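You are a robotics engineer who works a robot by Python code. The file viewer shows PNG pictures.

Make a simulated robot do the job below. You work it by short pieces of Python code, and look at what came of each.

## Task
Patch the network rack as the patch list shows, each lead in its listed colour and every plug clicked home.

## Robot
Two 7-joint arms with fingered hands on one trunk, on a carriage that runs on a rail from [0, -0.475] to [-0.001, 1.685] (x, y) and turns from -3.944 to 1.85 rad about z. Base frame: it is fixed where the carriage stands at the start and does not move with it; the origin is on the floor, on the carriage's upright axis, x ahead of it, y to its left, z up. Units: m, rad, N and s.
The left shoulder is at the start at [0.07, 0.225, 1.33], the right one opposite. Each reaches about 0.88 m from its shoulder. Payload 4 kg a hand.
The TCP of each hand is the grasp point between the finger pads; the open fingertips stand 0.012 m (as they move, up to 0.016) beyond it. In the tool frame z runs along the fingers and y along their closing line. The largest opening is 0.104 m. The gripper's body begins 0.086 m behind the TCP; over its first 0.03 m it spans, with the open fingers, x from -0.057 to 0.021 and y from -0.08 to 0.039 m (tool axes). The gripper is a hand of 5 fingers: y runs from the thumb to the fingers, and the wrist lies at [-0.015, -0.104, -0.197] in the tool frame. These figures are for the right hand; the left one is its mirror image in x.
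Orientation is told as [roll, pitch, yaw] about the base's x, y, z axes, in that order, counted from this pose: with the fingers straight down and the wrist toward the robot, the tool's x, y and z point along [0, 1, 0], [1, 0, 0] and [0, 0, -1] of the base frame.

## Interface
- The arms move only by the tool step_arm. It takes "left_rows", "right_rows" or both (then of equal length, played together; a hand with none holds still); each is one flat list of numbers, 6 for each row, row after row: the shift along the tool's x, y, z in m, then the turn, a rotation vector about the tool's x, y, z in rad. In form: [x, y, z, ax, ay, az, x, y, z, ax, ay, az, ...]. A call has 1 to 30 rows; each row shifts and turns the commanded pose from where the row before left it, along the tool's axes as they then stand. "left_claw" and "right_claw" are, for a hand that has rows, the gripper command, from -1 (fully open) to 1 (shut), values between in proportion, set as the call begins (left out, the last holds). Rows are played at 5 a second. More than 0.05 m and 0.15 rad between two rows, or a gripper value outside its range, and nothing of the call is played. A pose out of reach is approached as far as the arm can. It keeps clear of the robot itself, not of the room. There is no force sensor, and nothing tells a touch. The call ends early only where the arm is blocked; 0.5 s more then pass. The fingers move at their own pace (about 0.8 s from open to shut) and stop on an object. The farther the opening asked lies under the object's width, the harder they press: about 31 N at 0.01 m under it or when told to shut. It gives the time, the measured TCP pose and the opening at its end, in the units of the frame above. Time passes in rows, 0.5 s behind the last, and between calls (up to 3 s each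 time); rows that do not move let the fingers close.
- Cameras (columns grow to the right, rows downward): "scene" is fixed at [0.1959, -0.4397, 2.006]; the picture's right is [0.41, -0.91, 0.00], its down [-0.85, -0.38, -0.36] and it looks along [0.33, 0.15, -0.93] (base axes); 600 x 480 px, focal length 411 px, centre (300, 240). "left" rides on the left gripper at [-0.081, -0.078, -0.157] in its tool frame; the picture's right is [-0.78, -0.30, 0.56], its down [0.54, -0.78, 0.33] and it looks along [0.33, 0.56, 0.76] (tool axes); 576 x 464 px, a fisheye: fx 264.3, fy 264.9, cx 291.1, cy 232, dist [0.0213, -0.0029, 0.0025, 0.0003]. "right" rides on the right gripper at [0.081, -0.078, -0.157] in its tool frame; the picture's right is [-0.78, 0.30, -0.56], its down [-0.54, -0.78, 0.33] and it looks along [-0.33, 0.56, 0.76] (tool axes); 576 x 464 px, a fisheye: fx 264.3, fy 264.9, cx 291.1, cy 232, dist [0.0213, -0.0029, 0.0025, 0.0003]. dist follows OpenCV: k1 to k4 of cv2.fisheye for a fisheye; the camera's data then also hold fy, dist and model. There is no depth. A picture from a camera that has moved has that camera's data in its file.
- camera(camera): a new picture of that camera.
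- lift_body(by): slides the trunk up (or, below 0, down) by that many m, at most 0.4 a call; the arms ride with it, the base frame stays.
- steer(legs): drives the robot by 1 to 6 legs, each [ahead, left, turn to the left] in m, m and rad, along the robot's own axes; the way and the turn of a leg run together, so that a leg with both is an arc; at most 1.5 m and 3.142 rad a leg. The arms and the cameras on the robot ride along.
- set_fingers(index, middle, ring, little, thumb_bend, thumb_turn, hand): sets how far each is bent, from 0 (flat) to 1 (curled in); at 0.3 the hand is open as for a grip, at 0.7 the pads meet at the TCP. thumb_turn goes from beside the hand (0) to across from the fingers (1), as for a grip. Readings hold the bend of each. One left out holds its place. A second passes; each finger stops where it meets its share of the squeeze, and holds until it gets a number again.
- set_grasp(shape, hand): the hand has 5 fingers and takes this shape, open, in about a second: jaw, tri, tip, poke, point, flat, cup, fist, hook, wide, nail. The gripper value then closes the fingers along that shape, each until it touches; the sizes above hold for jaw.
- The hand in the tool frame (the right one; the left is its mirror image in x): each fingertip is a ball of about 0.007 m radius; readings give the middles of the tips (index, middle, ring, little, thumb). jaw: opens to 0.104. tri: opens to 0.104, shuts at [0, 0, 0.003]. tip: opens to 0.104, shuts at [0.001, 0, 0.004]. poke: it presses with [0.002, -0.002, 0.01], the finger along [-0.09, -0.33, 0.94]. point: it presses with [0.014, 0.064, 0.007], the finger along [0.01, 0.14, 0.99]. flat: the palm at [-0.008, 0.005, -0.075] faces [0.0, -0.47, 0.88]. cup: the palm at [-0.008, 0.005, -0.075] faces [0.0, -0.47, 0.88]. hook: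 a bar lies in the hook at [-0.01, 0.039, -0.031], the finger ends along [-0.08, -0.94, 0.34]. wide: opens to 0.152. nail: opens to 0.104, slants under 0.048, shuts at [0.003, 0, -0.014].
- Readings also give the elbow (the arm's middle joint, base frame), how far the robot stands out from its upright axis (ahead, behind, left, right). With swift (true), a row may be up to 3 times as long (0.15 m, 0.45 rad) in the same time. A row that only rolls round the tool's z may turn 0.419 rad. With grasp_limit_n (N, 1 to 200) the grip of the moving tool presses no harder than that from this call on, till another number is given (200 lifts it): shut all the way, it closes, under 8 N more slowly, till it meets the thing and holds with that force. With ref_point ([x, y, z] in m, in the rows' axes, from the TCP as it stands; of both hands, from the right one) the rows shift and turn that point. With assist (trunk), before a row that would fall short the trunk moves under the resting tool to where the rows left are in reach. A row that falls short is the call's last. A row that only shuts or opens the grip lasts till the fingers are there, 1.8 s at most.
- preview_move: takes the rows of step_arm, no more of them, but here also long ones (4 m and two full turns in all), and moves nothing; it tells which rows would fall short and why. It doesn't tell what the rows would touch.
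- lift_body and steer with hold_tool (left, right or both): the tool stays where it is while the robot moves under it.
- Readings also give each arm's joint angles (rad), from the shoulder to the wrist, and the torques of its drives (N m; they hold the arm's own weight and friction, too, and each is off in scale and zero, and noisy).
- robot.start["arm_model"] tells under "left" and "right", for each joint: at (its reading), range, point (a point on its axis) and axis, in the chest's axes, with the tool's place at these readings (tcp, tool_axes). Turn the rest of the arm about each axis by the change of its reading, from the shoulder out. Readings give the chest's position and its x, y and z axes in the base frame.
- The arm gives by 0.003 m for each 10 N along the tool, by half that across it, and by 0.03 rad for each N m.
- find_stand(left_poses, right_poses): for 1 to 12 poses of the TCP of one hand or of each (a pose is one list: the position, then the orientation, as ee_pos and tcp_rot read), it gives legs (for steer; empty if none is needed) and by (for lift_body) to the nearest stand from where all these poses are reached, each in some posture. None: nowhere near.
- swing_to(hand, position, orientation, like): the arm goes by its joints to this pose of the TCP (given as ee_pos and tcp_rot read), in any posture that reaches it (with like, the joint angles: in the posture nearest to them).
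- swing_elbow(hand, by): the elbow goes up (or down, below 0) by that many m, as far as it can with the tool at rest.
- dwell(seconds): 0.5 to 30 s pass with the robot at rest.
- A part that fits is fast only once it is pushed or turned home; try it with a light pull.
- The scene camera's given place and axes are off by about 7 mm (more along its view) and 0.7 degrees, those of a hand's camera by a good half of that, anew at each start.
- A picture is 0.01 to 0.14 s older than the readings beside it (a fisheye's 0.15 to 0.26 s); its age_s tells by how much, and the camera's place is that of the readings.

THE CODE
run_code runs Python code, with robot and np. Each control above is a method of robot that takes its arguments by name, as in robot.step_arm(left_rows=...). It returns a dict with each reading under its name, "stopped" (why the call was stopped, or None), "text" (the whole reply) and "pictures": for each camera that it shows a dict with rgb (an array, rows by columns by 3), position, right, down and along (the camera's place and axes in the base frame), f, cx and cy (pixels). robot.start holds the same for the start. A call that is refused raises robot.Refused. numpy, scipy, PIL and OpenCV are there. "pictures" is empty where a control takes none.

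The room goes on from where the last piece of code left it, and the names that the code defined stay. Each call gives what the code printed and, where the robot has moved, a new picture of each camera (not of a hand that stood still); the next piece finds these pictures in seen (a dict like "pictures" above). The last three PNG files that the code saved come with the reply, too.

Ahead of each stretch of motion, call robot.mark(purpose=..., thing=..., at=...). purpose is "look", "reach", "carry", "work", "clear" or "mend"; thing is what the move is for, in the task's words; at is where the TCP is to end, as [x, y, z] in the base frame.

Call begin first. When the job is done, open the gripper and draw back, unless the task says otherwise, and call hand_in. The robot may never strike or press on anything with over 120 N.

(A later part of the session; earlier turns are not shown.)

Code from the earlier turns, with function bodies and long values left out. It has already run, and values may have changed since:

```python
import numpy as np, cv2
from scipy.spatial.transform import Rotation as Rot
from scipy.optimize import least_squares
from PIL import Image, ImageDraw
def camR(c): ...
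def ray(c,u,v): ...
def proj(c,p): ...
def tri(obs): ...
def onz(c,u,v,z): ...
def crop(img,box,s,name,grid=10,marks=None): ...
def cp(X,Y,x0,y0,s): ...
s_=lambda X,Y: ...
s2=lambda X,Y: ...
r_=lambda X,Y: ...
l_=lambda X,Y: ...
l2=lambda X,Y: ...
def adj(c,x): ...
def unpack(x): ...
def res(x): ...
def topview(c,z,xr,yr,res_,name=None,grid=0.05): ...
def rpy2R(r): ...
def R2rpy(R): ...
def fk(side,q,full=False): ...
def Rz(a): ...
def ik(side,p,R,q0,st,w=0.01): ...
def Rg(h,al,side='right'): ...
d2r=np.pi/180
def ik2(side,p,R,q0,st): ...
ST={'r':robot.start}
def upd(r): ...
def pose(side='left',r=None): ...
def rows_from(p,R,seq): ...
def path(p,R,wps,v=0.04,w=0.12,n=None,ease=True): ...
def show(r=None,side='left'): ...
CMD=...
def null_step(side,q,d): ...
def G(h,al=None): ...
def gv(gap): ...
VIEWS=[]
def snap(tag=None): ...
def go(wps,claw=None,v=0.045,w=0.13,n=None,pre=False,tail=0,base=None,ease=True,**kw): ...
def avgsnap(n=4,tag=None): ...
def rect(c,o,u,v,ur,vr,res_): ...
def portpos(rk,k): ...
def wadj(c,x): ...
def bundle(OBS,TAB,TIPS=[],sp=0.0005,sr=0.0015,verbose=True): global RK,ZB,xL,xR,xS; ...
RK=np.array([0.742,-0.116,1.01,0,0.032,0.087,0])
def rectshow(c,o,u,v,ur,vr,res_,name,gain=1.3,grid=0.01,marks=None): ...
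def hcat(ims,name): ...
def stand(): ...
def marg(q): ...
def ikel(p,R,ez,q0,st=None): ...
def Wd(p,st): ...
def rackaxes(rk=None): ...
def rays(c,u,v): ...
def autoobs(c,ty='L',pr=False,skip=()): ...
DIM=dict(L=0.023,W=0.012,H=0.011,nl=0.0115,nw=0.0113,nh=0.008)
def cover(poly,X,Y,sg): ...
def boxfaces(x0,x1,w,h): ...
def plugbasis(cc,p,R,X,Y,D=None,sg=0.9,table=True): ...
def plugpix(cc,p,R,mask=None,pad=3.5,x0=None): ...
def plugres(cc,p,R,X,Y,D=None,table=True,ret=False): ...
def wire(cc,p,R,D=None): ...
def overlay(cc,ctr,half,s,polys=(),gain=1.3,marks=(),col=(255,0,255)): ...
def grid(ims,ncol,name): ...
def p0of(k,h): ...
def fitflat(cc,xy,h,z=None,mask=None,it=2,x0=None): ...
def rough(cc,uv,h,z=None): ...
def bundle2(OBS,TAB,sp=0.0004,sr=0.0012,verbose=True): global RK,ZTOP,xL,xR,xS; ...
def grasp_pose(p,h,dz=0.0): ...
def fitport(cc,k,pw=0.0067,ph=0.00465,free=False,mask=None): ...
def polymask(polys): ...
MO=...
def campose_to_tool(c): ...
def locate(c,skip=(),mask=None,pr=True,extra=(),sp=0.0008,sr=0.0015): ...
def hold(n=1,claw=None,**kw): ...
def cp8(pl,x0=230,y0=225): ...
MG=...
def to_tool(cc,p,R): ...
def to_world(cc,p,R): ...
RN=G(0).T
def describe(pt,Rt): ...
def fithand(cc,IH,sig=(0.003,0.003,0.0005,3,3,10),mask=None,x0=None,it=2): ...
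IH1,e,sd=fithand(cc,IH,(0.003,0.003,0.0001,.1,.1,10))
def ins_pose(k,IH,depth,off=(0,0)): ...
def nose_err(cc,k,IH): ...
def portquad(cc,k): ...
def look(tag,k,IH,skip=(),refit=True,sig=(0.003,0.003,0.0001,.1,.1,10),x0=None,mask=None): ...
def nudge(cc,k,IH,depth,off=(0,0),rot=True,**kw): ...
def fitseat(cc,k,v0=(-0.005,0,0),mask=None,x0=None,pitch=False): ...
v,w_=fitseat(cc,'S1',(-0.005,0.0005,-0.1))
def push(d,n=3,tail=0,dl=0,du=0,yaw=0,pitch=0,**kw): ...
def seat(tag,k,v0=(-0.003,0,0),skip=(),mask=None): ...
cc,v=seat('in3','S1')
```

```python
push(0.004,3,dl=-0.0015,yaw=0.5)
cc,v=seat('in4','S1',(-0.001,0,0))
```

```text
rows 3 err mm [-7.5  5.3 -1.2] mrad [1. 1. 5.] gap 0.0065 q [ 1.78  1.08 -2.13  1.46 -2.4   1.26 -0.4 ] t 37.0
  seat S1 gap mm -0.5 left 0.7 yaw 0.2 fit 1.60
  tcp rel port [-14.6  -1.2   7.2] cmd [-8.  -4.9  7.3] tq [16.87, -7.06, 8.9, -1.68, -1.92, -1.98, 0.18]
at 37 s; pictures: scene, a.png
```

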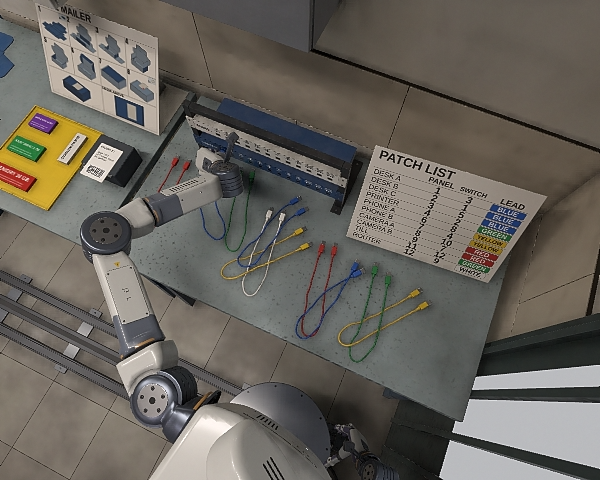

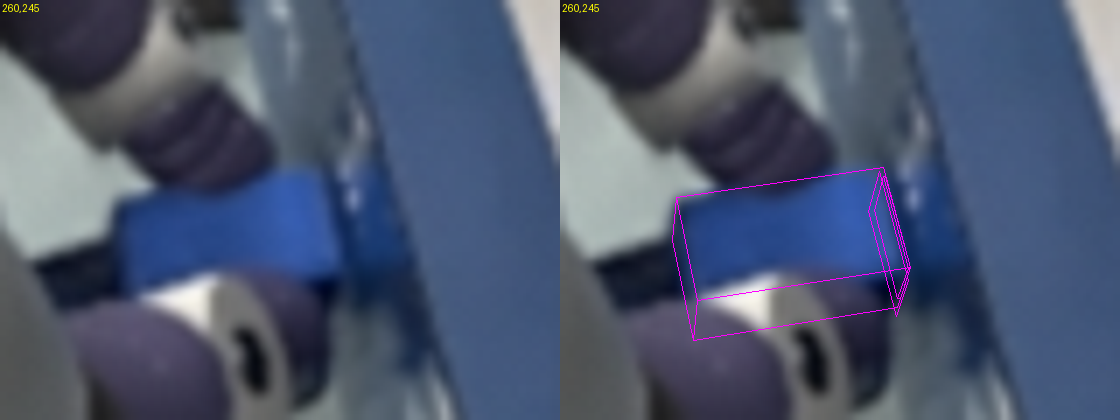

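```python
push(0.0025,2,dl=-0.0005)
cc,v=seat('in5','S1',(0,0,0)); A=Image.open('a.png').copy()
push(-0.0165,3,dl=0.007,yaw=-3.5)
cc,v=seat('pull','S1',(0,0,0)); grid([A,Image.open('a.png').copy()],1,'a.png')
```

```text
rows 2 err mm [-9.6  5.8 -1.2] mrad [1. 1. 7.] gap 0.0066 q [ 1.78  1.08 -2.13  1.46 -2.4   1.26 -0.4 ] t 37.5
  seat S1 gap mm -0.4 left 0.5 yaw -0.3 fit 1.86
  tcp rel port [-14.5  -1.6   7.1] cmd [-5.5 -5.4  7.3] tq [17.72, -7.57, 9.55, -2.31, -2.32, -2.4, 0.16]
  rows 3 err mm [ 3.6 -0.8 -1. ] mrad [ 1. -8. -1.] gap 0.0062 q [ 1.8   1.14 -2.13  1.52 -2.44  1.21 -0.44] t 38.5
  seat S1 gap mm -0.4 left 1.1 yaw 1.1 fit 1.64
  tcp rel port [-17.3  -0.7   6.2] cmd [-22.    1.8   7.3] tq [13.56, -0.11, 5.22, -2.04, -0.75, 1.91, 0.05]
at 39 s; pictures: scene, left, a.png
```

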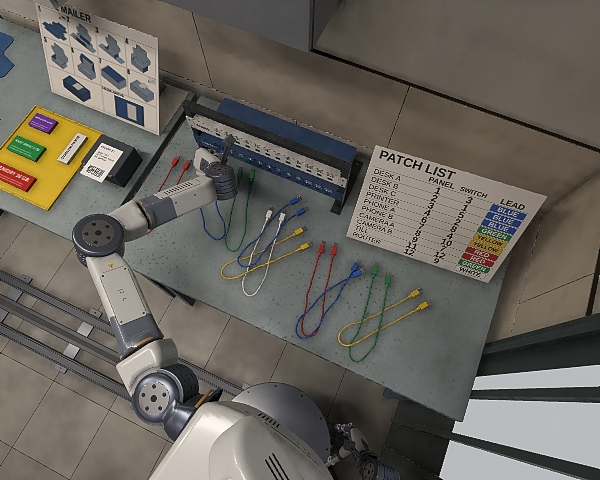

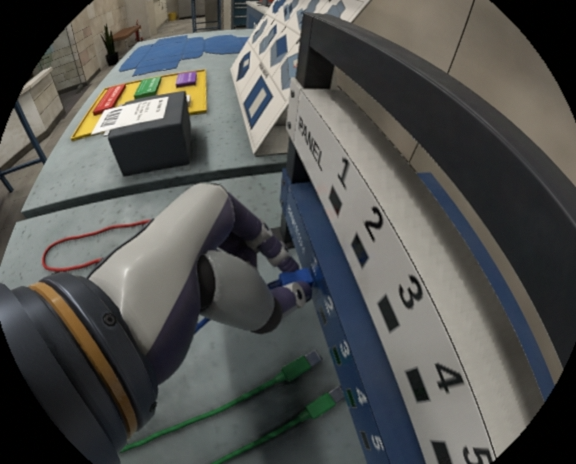

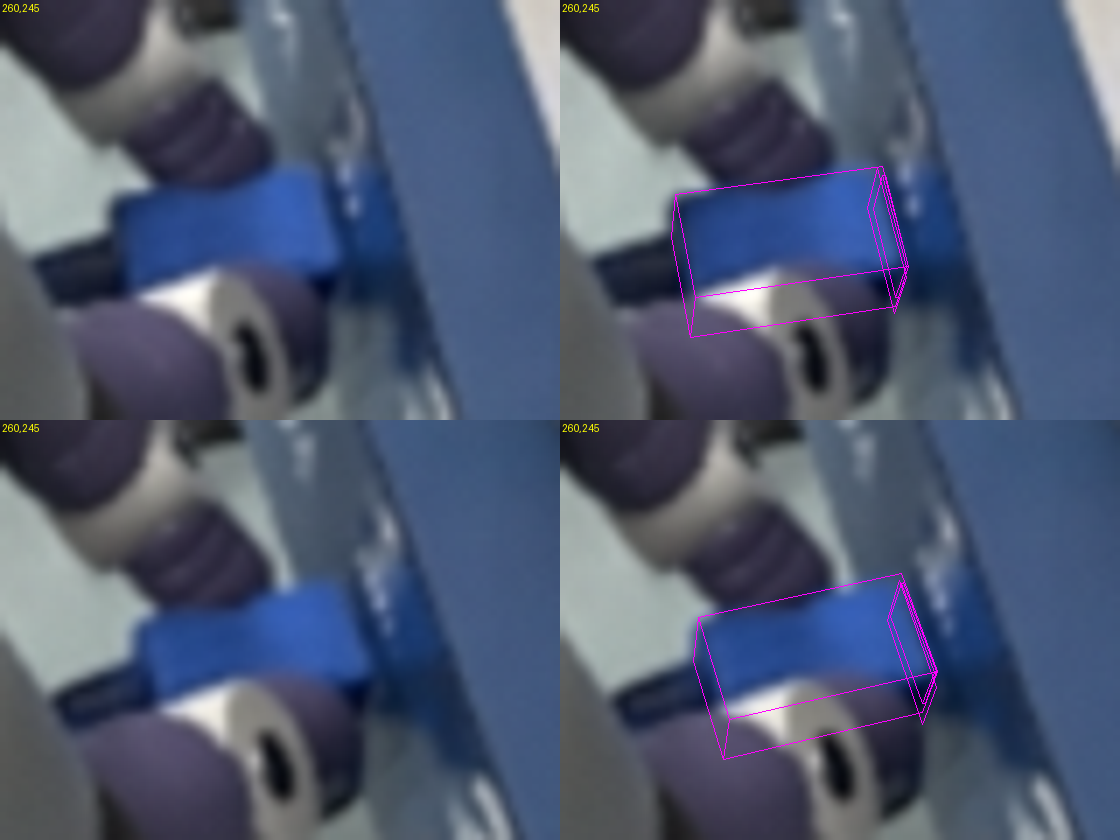

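```python
p,R=CMD['left']
robot.mark(purpose='clear',thing='blue plug in switch port 1',at=[float(a) for a in p+[-0.012,0,0.022]])
p=p+[0.002,-0.002,0]
go([(p,R)],base=CMD['left'],claw=gv(0.026),n=1,tail=2)
robot.mark(purpose='reach',thing='green lead',at=[0.715,-0.007,0.872])
go([(p+[-0.012,0,0.02],R),(np.array([0.685,0.005,0.95]),G(8)),],base=CMD['left'],v=0.02)
c=avgsnap(4,'hov2'); c['old']=False; VIEWS.append(c); cc=locate(c,skip=('S1',))
crop(c['rgb'],(180,150,420,400),4,'a.png',grid=20)
```

```text
rows 3 err mm [-1.4  2.4  0.6] mrad [ 3. -6.  8.] gap 0.0272 q [ 1.8   1.14 -2.13  1.52 -2.44  1.22 -0.44] t 39.6
  rows 5 err mm [-2.3  3.3  0. ] mrad [ 3. -6. -2.] gap 0.0276 q [ 1.87  1.12 -2.15  1.69 -2.39  1.46 -0.3 ] t 41.1
  locate ['P1', 'P2', 'P3', 'P4', 'P5', 'P6', 'S2', 'S3', 'S4', 'S5', 'S6', 'S7'] [ 0.4 -0.7  0.7  1.2 -1.  -0.8] rms 0.36 tcp [0.6844 0.007  0.9507]
at 41 s; pictures: scene, left, a.png
```

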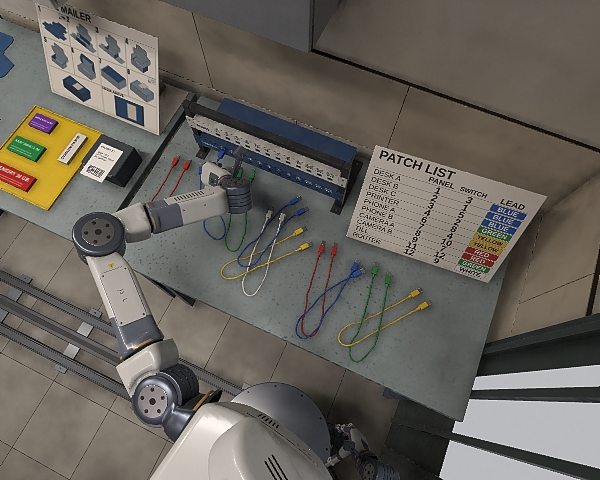

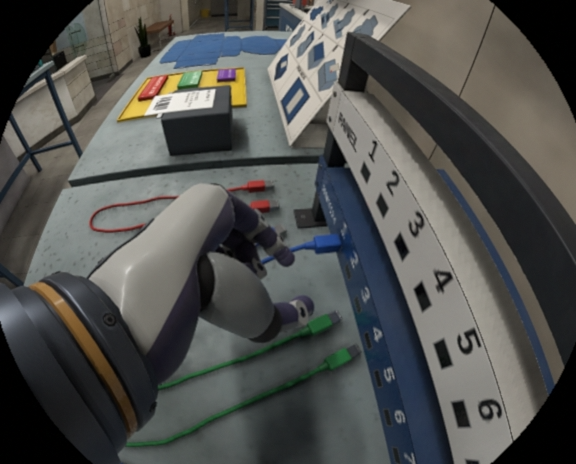

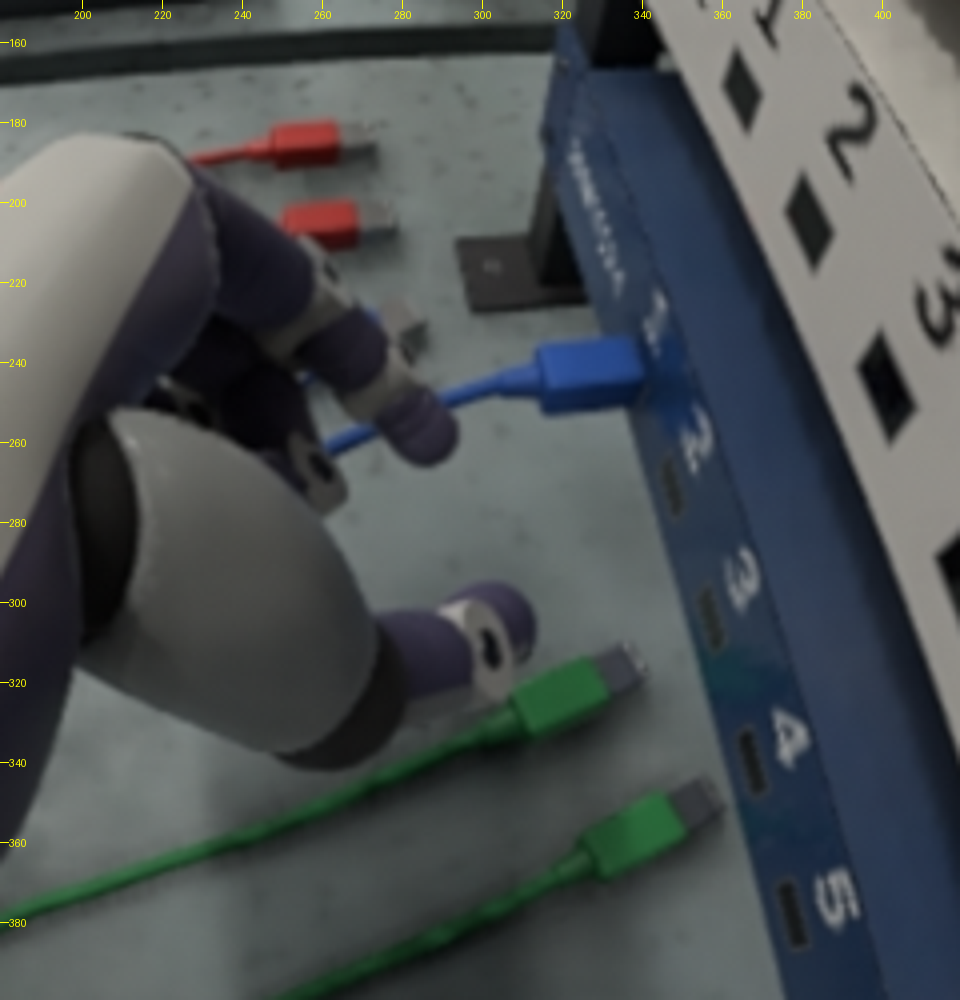

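```python
ZG=0.8702
def hv(h): return np.array([np.cos(h*d2r),np.sin(h*d2r),0])
def find(cc,uv,h,mask=None,z=None,name='b.png'):
    p,h,e=fitflat(cc,rough(cc,uv,h,z),h,mask=MO if mask is None else mask,z=z); print('  plug',p.round(4),round(h,1),'fit',round(e,2))
    w=wire(cc,p,Rz(h*d2r)); ctr=proj(cc,p-hv(h)*0.005)
    grid([overlay(cc,ctr,(40,30),7,gain=1.5),overlay(cc,ctr,(40,30),7,w,gain=1.5)],2,name); return p,h
def descend(cc,p,h,thing,back=0.008,via=(),gap=0.03,dz=0,up=0.022):
    tp,tR=grasp_pose(p,h); tp[2]=ZG+dz
    robot.mark(purpose='reach',thing=thing,at=[float(a) for a in tp])
    p0,R0_=cc['tool']; seq=path(p0,R0_,list(via)+[(tp-hv(h)*back+[0,0,up],tR)],v=0.04,w=0.13)
    seq+=[(tp-hv(h)*back*0.4+[0,0,up*0.5],tR),(tp-hv(h)*back*0.05+[0,0,0.004],tR),(tp,tR)]
    rows=rows_from(p0,R0_,seq); t=robot.preview_move(left_rows=rows)['text']
    if 'every row is in reach' not in t: print(t); raise RuntimeError('reach')
    r=upd(robot.step_arm(left_rows=rows,left_claw=gv(gap))); CMD['left']=seq[-1]
    print('  down: err',((pose()[0]-tp)*1000).round(1),(Rot.from_matrix(pose()[1]@tR.T).as_rotvec()*1000).round(0),'q',np.round(r['left_joint angles'],2),'gap',r['left_finger_gap'])
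FILLED=['S1']
def shot(tag,skip=(),pr=True):
    c=avgsnap(4,tag); c['old']=False; VIEWS.append(c); return locate(c,skip=tuple(FILLED)+tuple(skip),mask=MHAND,pr=pr,sp=0.001)
MHAND=polymask([[(0,280),(90,270),(195,178),(225,180),(275,225),(300,255),(298,285),(318,295),(318,325),(270,345),(215,335),(160,400),(150,464),(0,464)]])
def grip(p,h,z=None):
    hold(4,1.0); cc=shot('shut'); pg,hg,e=fitflat(cc,p,h,mask=MG,z=z); IH=to_tool(cc,pg,Rz(hg*d2r)); print('  moved',((pg-p)*1000).round(1),round(hg-h,1),describe(*IH),round(e,2))
    grid([overlay(cc,(300,278),(40,30),7,gain=1.6),overlay(cc,(300,278),(40,30),7,wire(cc,pg,Rz(hg*d2r)),gain=1.6)],2,'a.png'); return cc,IH
pg1,h1=find(cc,(319,323),15); pg2,h2=find(cc,(337,358),15,name='c.png')
descend(cc,pg1,h1,'green lead')
cc,IH=grip(pg1,h1)
```

```text
plug [ 0.7303 -0.0031  0.8646] 14.4 fit 0.65
  plug [ 0.742  -0.0422  0.8646] 14.2 fit 0.89
  down: err [-2.  -0.5  0.6] [-0. -3.  3.] q [ 1.66  0.91 -2.13  1.44 -2.35  1.41 -0.12] gap 0.0311
  gap 0.0071 tips [-0.0016, 0.0102, 0.0037] [-0.0026, -0.0122, 0.003] tq [13.31, -0.88, 4.16, -1.02, -0.12, 0.28, -0.25] t 44.1
  locate ['P1', 'P2', 'P3', 'P4', 'P5', 'S2', 'S3', 'S4', 'S5', 'S6'] [ 0.4 -0.8 -0.4  0.6 -0.8 -0.3] rms 0.64 tcp [ 0.7139 -0.0091  0.8723]
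  moved [ 1.6 -2.   0. ] -1.1 ('plug in hand (fwd,left,up) mm', array([18.32, -0.59, -7.68]), 'roll,pitch(+down),yaw deg', array([ 0.3,  0.2, -1.1])) 0.71
at 44 s; pictures: scene, left, b.png, c.png, a.png
```

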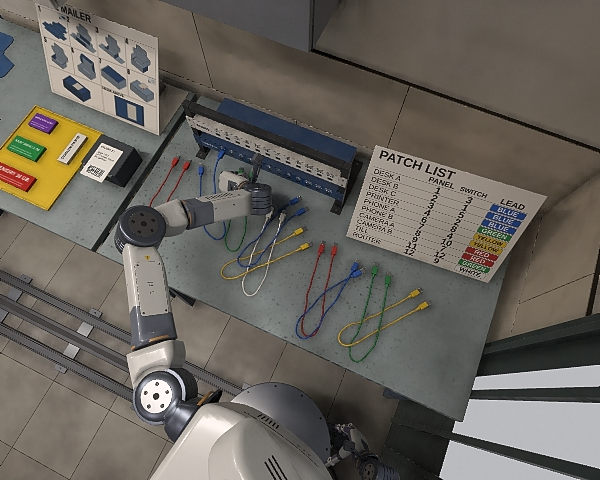

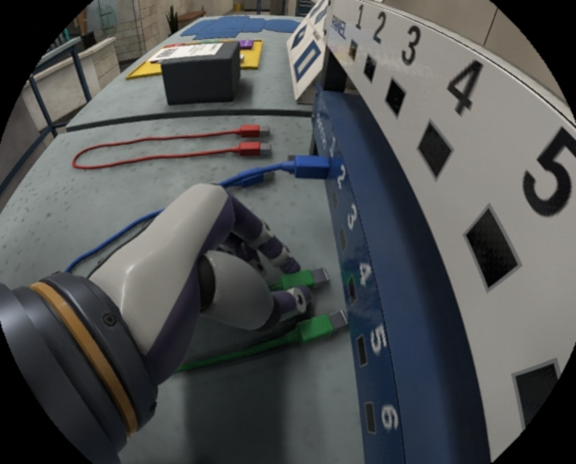

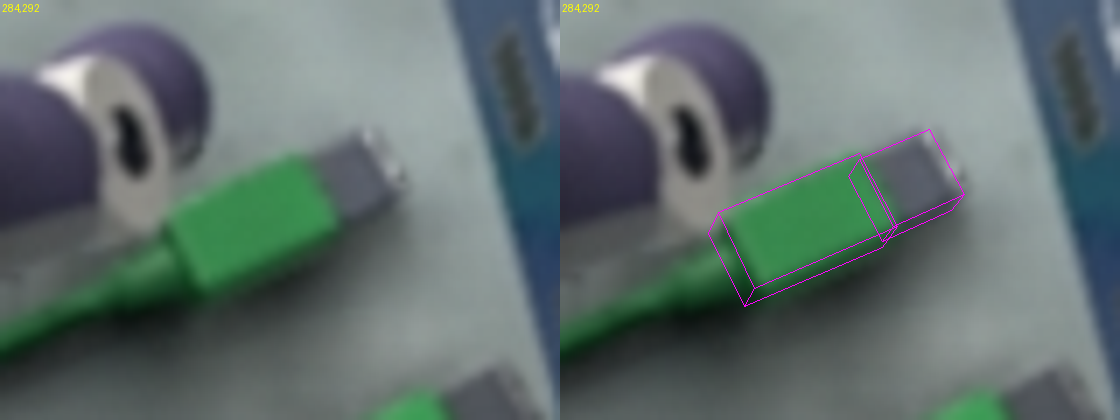

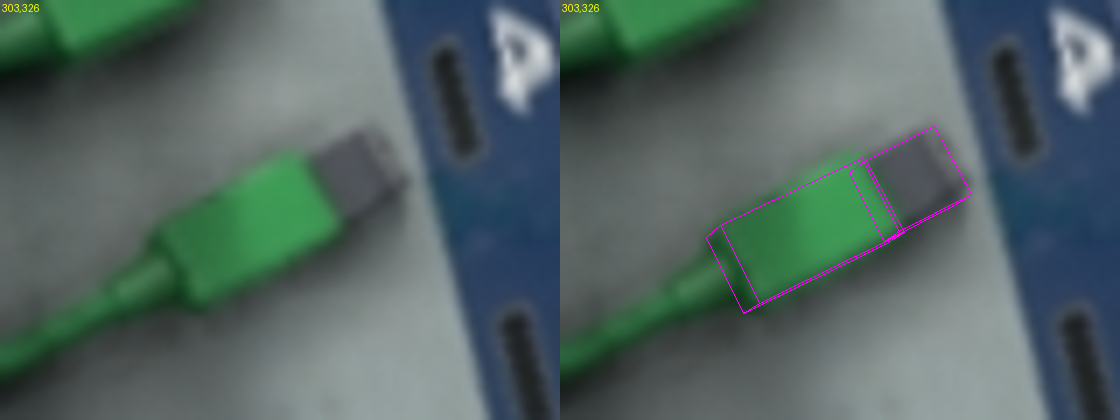

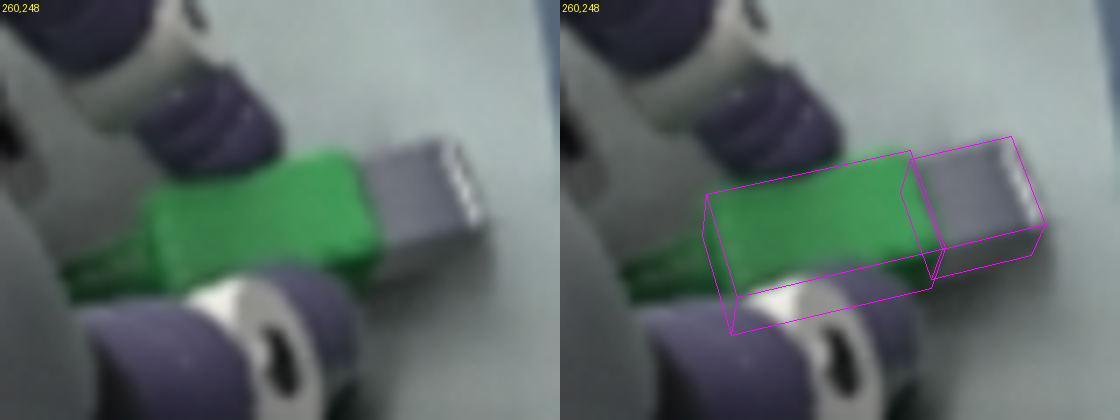

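```python
def carry(cc,k,IH,thing,via,stop=-0.003,v=0.04):
    robot.mark(purpose='carry',thing=thing,at=[float(a) for a in ins_pose(k,IH,0.012)[0]])
    p0,R0_=CMD['left']; seq=path(p0,R0_,list(via)+[ins_pose(k,IH,-0.016)],v=v,w=0.12)
    seq+=[ins_pose(k,IH,-0.007),ins_pose(k,IH,stop),ins_pose(k,IH,stop)]
    rows=rows_from(p0,R0_,seq); t=robot.preview_move(left_rows=rows)['text']
    if 'every row is in reach' not in t: print(t); raise RuntimeError('reach')
    r=upd(robot.step_arm(left_rows=rows)); CMD['left']=seq[-1]
    print('  carry rows',len(seq),'q',np.round(r['left_joint angles'],2),'gap',r['left_finger_gap'],'t',r['clock'])
def look(tag,k,IH,refit=True,sig=(0.003,0.003,0.0001,.1,.1,10),x0=None,mask=None,skip=(),name='a.png'):
    cc=shot(tag,skip=(k,)+tuple(skip)); e=0; I2=IH
    if refit: I2,e,sd=fithand(cc,IH,sig,mask=mask,x0=x0)
    d,w=nose_err(cc,k,I2); print('  in hand',((RN.T@I2[0])*1000).round(1),(Rot.from_matrix(RN.T@I2[1]).as_rotvec()/d2r).round(1),'fit',round(e,2),'| nose (in,left,up) mm',(d*1000).round(1),'rot deg',(w/d2r).round(1),'tq',ST['r']['left_joint torques'][4:])
    a=overlay(cc,(306,275),(40,30),7,gain=1.6); b=overlay(cc,(306,275),(40,30),7,wire(cc,*to_world(cc,*I2))+[portquad(cc,k)],gain=1.6)
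    grid([a,b],2,name); return cc,I2
p,R=CMD['left']
carry(cc,'S2',IH,'green lead, plug to switch port 2',[(p-hv(14)*0.012+[0,0,0.016],R),(np.array([0.692,0.004,0.915]),G(6))],v=0.025)
cc,I2=look('pre','S2',IH)
```

```text
carry rows 8 q [ 1.86  1.13 -2.18  1.62 -2.42  1.29 -0.39] gap 0.0068 t 46.0
  locate ['P1', 'P2', 'P3', 'P4', 'P5', 'P6', 'S3', 'S4', 'S5', 'S6'] [-0.6  1.1  0.5 -0.7 -0.2  0.2] rms 0.25 tcp [0.7057 0.0188 0.9356]
  in hand [18.2  1.4 -7.7] [0.3 0.2 1.6] fit 1.7 | nose (in,left,up) mm [-4.1  2.6 -0.3] rot deg [0.1 0.3 3. ] tq [-0.93, 0.31, -0.04]
at 46 s; pictures: scene, left, a.png
```

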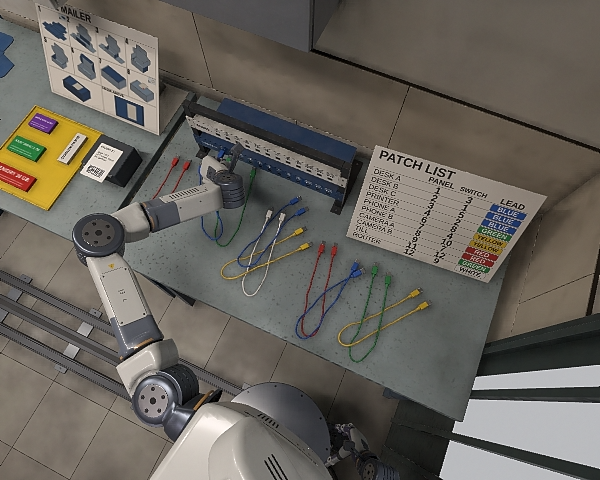

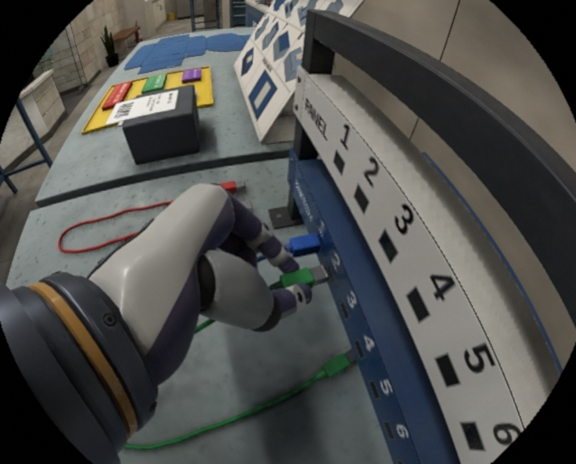

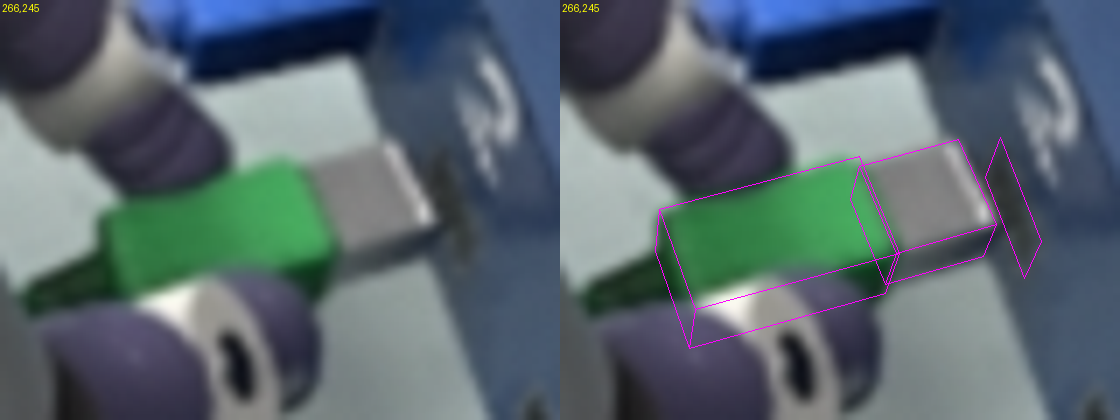

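```python
def plugbasis(cc,p,R,X,Y,D=None,sg=0.9,table=True):
    D=D or DIM; o=R.T@(np.array(cc['position'])-p)
    def cv_(v,s=sg): return cover(proj(cc,p+np.array(v)@R.T),X,Y,s)
    def faces(fs): return [cv_(v) for n,v in fs if np.dot(n,o-np.mean(v,0))>1e-4]
    boot=faces(boxfaces(-D['L'],0,D['W'],D['H'])); nose=faces(boxfaces(0,D['nl'],D['nw'],D['nh']))
    sd=np.cross([1,0,0],o-[-D['L'],0,0]); sd/=np.linalg.norm(sd); a=np.array([-D['L'],0,0]); b=np.array([-D['L']-0.016,0,0])
    rel=cv_([a+sd*.0035,b+sd*.002,b-sd*.002,a-sd*.0035])
    B=np.clip(sum(boot),0,1); N=np.clip(sum(nose),0,1)
    if o[0]<0: nose=[f*np.clip((1-B)/np.maximum(N,1e-6),0,1) for f in nose]
    else: boot=[f*np.clip((1-N)/np.maximum(B,1e-6),0,1) for f in boot]
    if o[0]<-D['L']: boot=[f*(1-rel) for f in boot]
    else: rel=rel*(1-B)
    fg=boot+nose+[rel]; bg=np.clip(1-sum(fg),0,1)
    Xc=(X-X.mean())/20; Yc=(Y-Y.mean())/20
    cols=fg+[bg,bg*Xc,bg*Yc,boot[0]*Xc]
    if D['nl']>0.011:
        w=D['nw']/2-0.0005; h=D['nh']/2
        for x0,x1 in((0.0092,0.0106),(0.0106,0.012)): cols.append(cv_([(x0,-w,h),(x1,-w,h),(x1,w,h),(x0,w,h)]))
    if table:
        for dy,s2_ in((0,2.0),(-0.003,3.0),(0.003,3.0)):
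            cols.append(bg*cv_([(-D['L'],-.006+dy,-D['H']/2),(D['nl'],-.006+dy,-D['H']/2),(D['nl'],.006+dy,-D['H']/2),(-D['L'],.006+dy,-D['H']/2)],s2_))
    for Bm in cc.get('bgs',[]): cols.append(bg*Bm[Y.astype(int),X.astype(int)])
    return np.array(cols).T
EDGE={'S':0.0135,'P':0.0135}
def addbgs(cc,k):
    u,n,up=rackaxes(); p=portpos(RK,k); Y,X=np.mgrid[225:330,245:360]; X=X.ravel().astype(float); Y=Y.ravel().astype(float); out=[]
    e=EDGE[k[0]]
    qs=[proj(cc,np.array([p+u*a+up*b for a,b in((-.05,-e),(.05,-e),(.05,.04),(-.05,.04))])),portquad(cc,k)]
    if k[0]=='P':
        ps=portpos(RK,'S'+k[1:]); qs.append(proj(cc,np.array([ps+u*a+up*b for a,b in((-.15,-e),(.15,-e),(.15,.08),(-.15,.08))])))
    for q in qs:
        M=np.zeros((464,576)); M[225:330,245:360]=cover(q,X,Y,0.9).reshape(105,115); out.append(M)
    cc['bgs']=out; return qs
qs=addbgs(cc,'S2'); ims=[]
for sig in [(0.003,0.003,0.0001,.1,.1,10),(0.003,0.003,0.0002,3,10,10)]:
    I2,e,sd=fithand(cc,IH,sig); print(describe(*I2),round(e,2),sd); ims.append(overlay(cc,(306,275),(40,30),7,wire(cc,*to_world(cc,*I2))+qs,gain=1.6))
c1=[c for c in VIEWS if c['tag']=='pre1'][0]; cc1=locate(c1,skip=('S1',)); qs=addbgs(cc1,'S1')
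for sig in [(0.003,0.003,0.0001,.1,.1,10),(0.003,0.003,0.0002,3,10,10)]:
    I3,e,sd=fithand(cc1,IH1,sig); print('first plug',describe(*I3),round(e,2),sd); ims.append(overlay(cc1,(306,275),(40,30),7,wire(cc1,*to_world(cc1,*I3))+qs,gain=1.6))
grid(ims,2,'a.png')
```

```text
('plug in hand (fwd,left,up) mm', array([18.04,  1.2 , -7.67]), 'roll,pitch(+down),yaw deg', array([0.3, 0.2, 1.7])) 0.79 [0.09 0.08 0.1  0.11 0.1  0.25]
('plug in hand (fwd,left,up) mm', array([17.96,  0.98, -7.61]), 'roll,pitch(+down),yaw deg', array([-4.9,  2.2,  2.4])) 0.73 [0.11 0.12 0.21 1.06 1.21 0.62]
  locate ['P1', 'P2', 'P3', 'P4', 'P5', 'S2', 'S3', 'S4', 'S5'] [ 2.2  1.1  0.3 -0.7 -1.4  1.7] rms 0.26 tcp [0.7081 0.0504 0.9372]
first plug ('plug in hand (fwd,left,up) mm', array([16.52, -0.64, -7.45]), 'roll,pitch(+down),yaw deg', array([ 0.2,  0.6, -1.5])) 0.6 [0.08 0.07 0.1  0.1  0.1  0.25]
first plug ('plug in hand (fwd,left,up) mm', array([16.45, -0.66, -7.42]), 'roll,pitch(+down),yaw deg', array([ 0. ,  3. , -0.5])) 0.59 [0.1  0.11 0.2  0.99 1.2  0.58]
at 46 s; pictures: a.png
```

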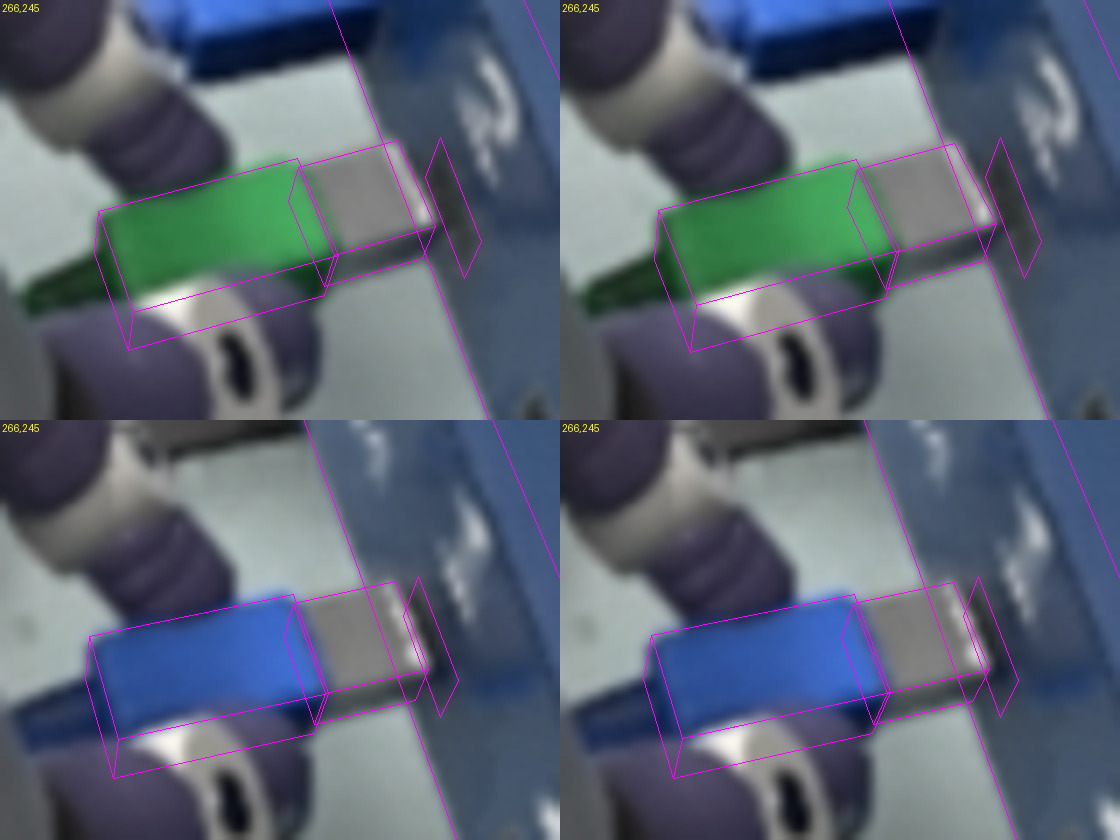

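```python
SIG=(0.003,0.003,0.0002,2,.3,10)
def look(tag,k,IH,refit=True,sig=None,x0=None,mask=None,skip=(),name='a.png',cc=None):
    cc=cc or shot(tag,skip=(k,)+tuple(skip)); e=0; I2=IH; addbgs(cc,k)
    if refit:
        I2,e,sd=fithand(cc,IH,sig or SIG,mask=mask,x0=x0)
        I3,e3,sd=fithand(cc,I2,(0.003,0.003,0.0002,3,10,10),mask=mask,x0=x0,it=1); print('  free',((RN.T@I3[0])*1000).round(1),(Rot.from_matrix(RN.T@I3[1]).as_rotvec()/d2r).round(1),round(e3,2))
    d,w=nose_err(cc,k,I2); print('  in hand',((RN.T@I2[0])*1000).round(1),(Rot.from_matrix(RN.T@I2[1]).as_rotvec()/d2r).round(1),'fit',round(e,2),'| nose (in,left,up) mm',(d*1000).round(1),'rot deg',(w/d2r).round(1),'tq',ST['r']['left_joint torques'][4:])
    a=overlay(cc,(306,275),(40,30),7,gain=1.6); b=overlay(cc,(306,275),(40,30),7,wire(cc,*to_world(cc,*I2))+[portquad(cc,k)],gain=1.6)
    grid([a,b],2,name); return cc,I2
cc,I2=look('pre','S2',IH,cc=cc)
nudge(cc,'S2',I2,-0.0012,tail=1,w=0.05)
cc,I2=look('pre','S2',I2)
```

```text
free [18.   1.  -7.6] [-5.1  2.3  2.4] 0.73
  in hand [18.   1.  -7.6] [-4.6  0.3  1.5] fit 0.74 | nose (in,left,up) mm [-4.3  2.1 -0.3] rot deg [-4.7  0.4  2.9] tq [-0.93, 0.31, -0.04]
  rows 4 err mm [-1.6 -0.5 -1.9] mrad [-4.  4.  1.] gap 0.0061 q [ 1.85  1.12 -2.2   1.63 -2.49  1.3  -0.4 ] t 47.1
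  locate ['P1', 'P2', 'P3', 'P4', 'P5', 'P6', 'S3', 'S4', 'S5', 'S6'] [ 1.2 -0.5 -0.1  0.7 -0.3  0.2] rms 0.26 tcp [0.708  0.0168 0.9346]
  free [18.1  1.1 -7.5] [-5.2  2.1  2.8] 0.78
  in hand [18.1  1.1 -7.6] [-5.   0.5  2. ] fit 0.79 | nose (in,left,up) mm [-1.8 -0.5 -0.9] rot deg [-0.8  0.2  0.5] tq [-0.96, 0.41, -0.09]
at 47 s; pictures: scene, left, a.png
```

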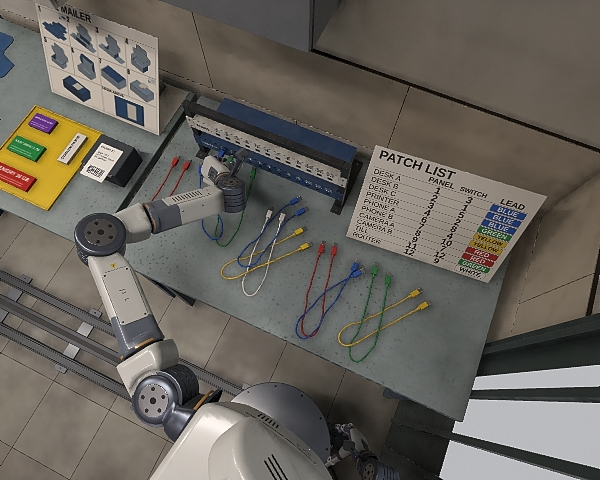

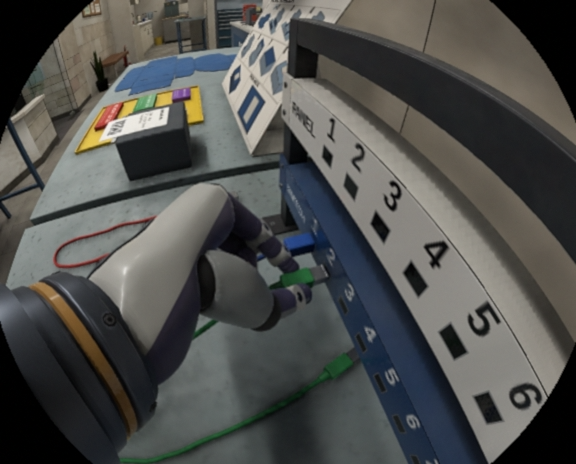

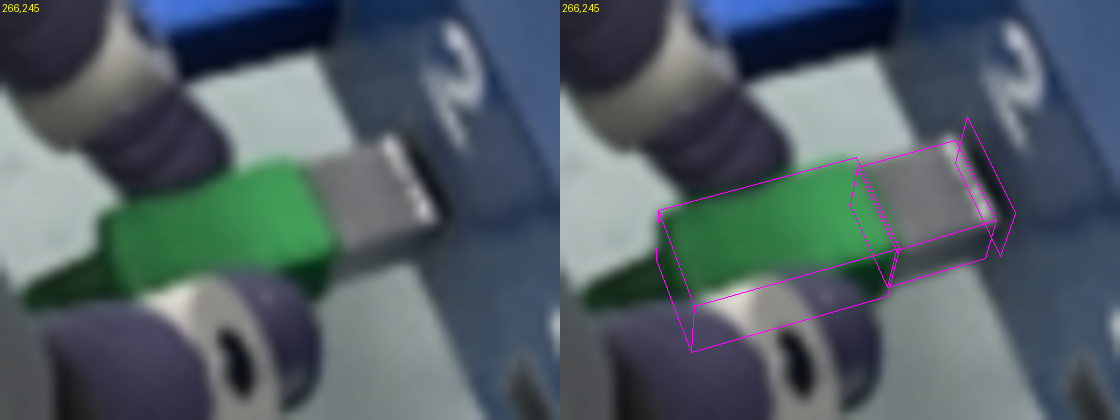

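```python
def prof(k,IH,d,l=0,yaw=0,du=0):
    p,R=ins_pose(k,IH,d,(l,du)); dR=Rz(yaw*d2r); g=R@(IH[0]-IH[1][:,0]*0.014); return p+g-dR@g,dR@R
def play(seq,base,**kw):
    r=upd(robot.step_arm(left_rows=rows_from(*base,seq),**kw)); CMD['left']=seq[-1]; return r
def enter(cc,k,IH,thing,off=(0,0)):
    robot.mark(purpose='work',thing=thing,at=[float(a) for a in ins_pose(k,IH,0.012)[0]])
    l,du=off
    play([prof(k,IH,-0.0005,l,0,du),prof(k,IH,0.0025,l-0.0002,0,du),prof(k,IH,0.0065,l-0.0012,0.8,du)],cc['tool'])
    return seat('enter',k,(-0.008,0,0))
def seat(tag,k,v0=(-0.003,0,0),skip=(),mask=None,name='a.png'):
    cc=shot(tag,skip=tuple(skip)+(k,),pr=False); addbgs(cc,k)
    v,w_=fitseat(cc,k,v0,mask=mask); p,R=cc['tool']; u,n,up=rackaxes(); d=p-portpos(RK,k); dc=CMD['left'][0]-portpos(RK,k)
    print('  tcp rel port',(np.array([d@n,-d@u,d@up])*1000).round(1),'cmd',(np.array([dc@n,-dc@u,dc@up])*1000).round(1),'tq',ST['r']['left_joint torques'][4:],'gap',ST['r']['left_finger_gap'])
    grid([overlay(cc,(304,275),(40,30),7,gain=1.6),overlay(cc,(304,275),(40,30),7,w_+[portquad(cc,k)],gain=1.6)],2,name); return cc,v
cc,v=enter(cc,'S2',I2,'green plug into switch port 2')
```

```text
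seat S2 gap mm 9.2 left 0.4 yaw -2.9 fit 0.76
  tcp rel port [-26.6  -0.5   6.8] cmd [-23.7  -2.4   7.3] tq [-1.38, -0.52, 0.0] gap 0.0074
at 48 s; pictures: scene, left, a.png
```

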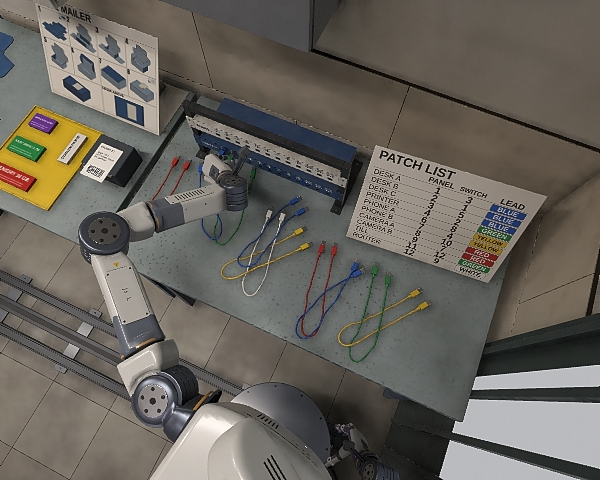

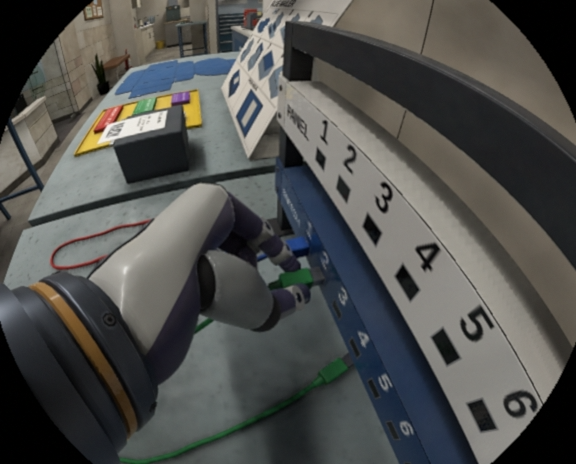

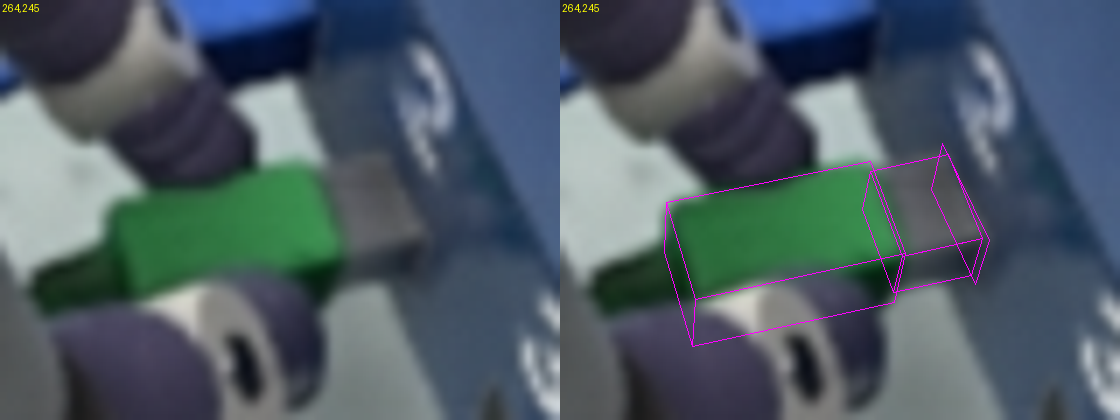

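```python
def home(k,IH,off=(0,0),end=0.0228):
    l,du=off
    play([prof(k,IH,0.0105,l-0.0026,1.9,du),prof(k,IH,0.0145,l-0.0037,2.7,du),prof(k,IH,0.0187,l-0.0045,3.2,du),prof(k,IH,end,l-0.0051,3.4,du)],CMD['left'])
    return seat('home',k,(-0.0005,0,0))
cc,v=home('S2',I2)
```

```text
seat S2 gap mm 1.1 left 1.1 yaw -2.4 fit 1.92
  tcp rel port [-16.6  -2.6   7.6] cmd [-7.4 -6.5  7.3] tq [-2.41, -1.99, 0.15] gap 0.0059
at 50 s; pictures: scene, left, a.png
```

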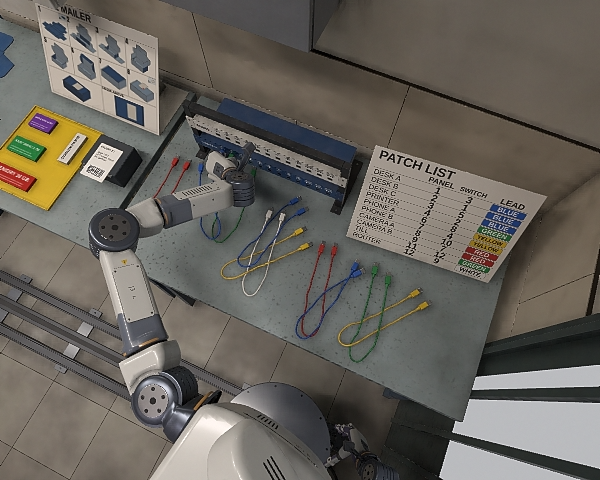

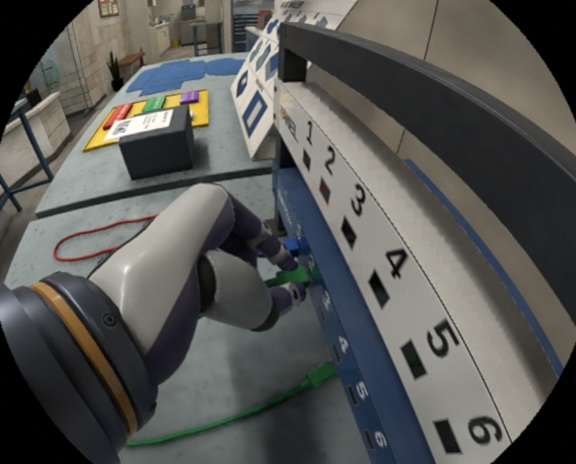

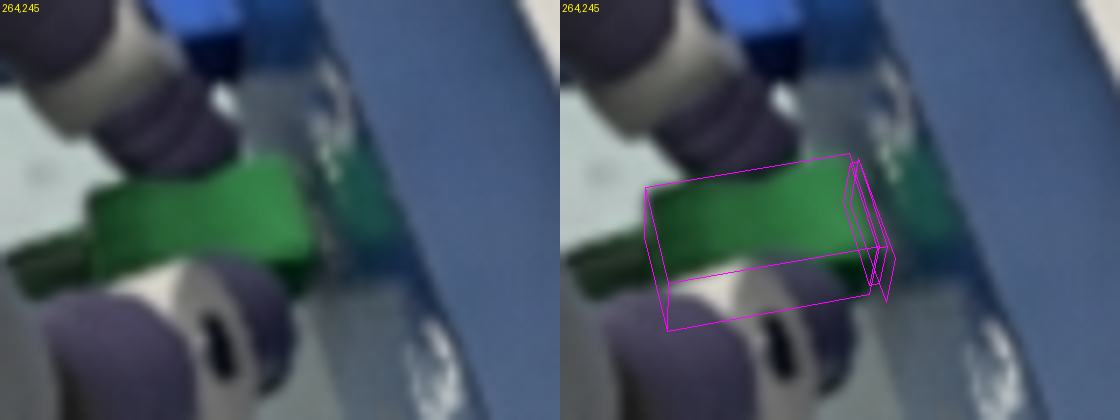

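```python
push(0.003,2,dl=-0.002,yaw=1)
cc,v=seat('home','S2',(-0.0005,0,0))
```

```text
rows 2 err mm [-7.9  3.7  0.2] mrad [ 2.  3. 15.] gap 0.0066 q [ 1.8   1.01 -2.17  1.5  -2.44  1.34 -0.37] t 50.5
  seat S2 gap mm 0.2 left -0.2 yaw -3.3 fit 1.96
  tcp rel port [-12.6  -4.6   8.1] cmd [-4.3 -8.6  7.3] tq [-2.63, -2.51, 0.07] gap 0.0066
at 50 s; pictures: scene, a.png
```

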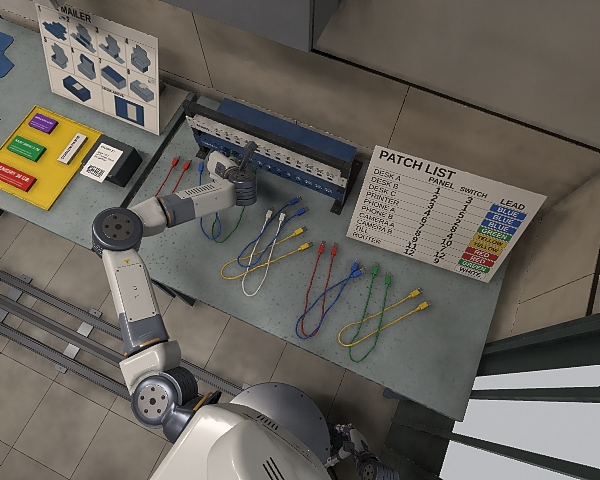

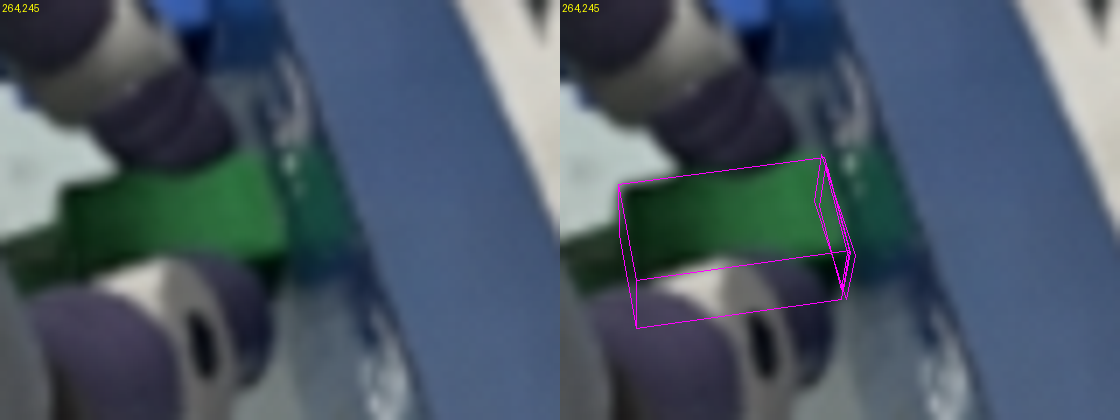

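```python
push(-0.0165,3,dl=0.008,yaw=-4)
cc,v=seat('pull','S2',(-0.0005,0,0))
```

```text
rows 3 err mm [ 4.3 -1.1 -0.9] mrad [ 6. -6. -2.] gap 0.0069 q [ 1.82  1.08 -2.18  1.58 -2.5   1.28 -0.4 ] t 51.4
  seat S2 gap mm 0.1 left 1.2 yaw -2.4 fit 2.10
  tcp rel port [-15.2  -3.5   7.1] cmd [-20.9  -0.3   7.3] tq [-0.34, 1.74, -0.18] gap 0.0069
at 51 s; pictures: scene, left, a.png
```

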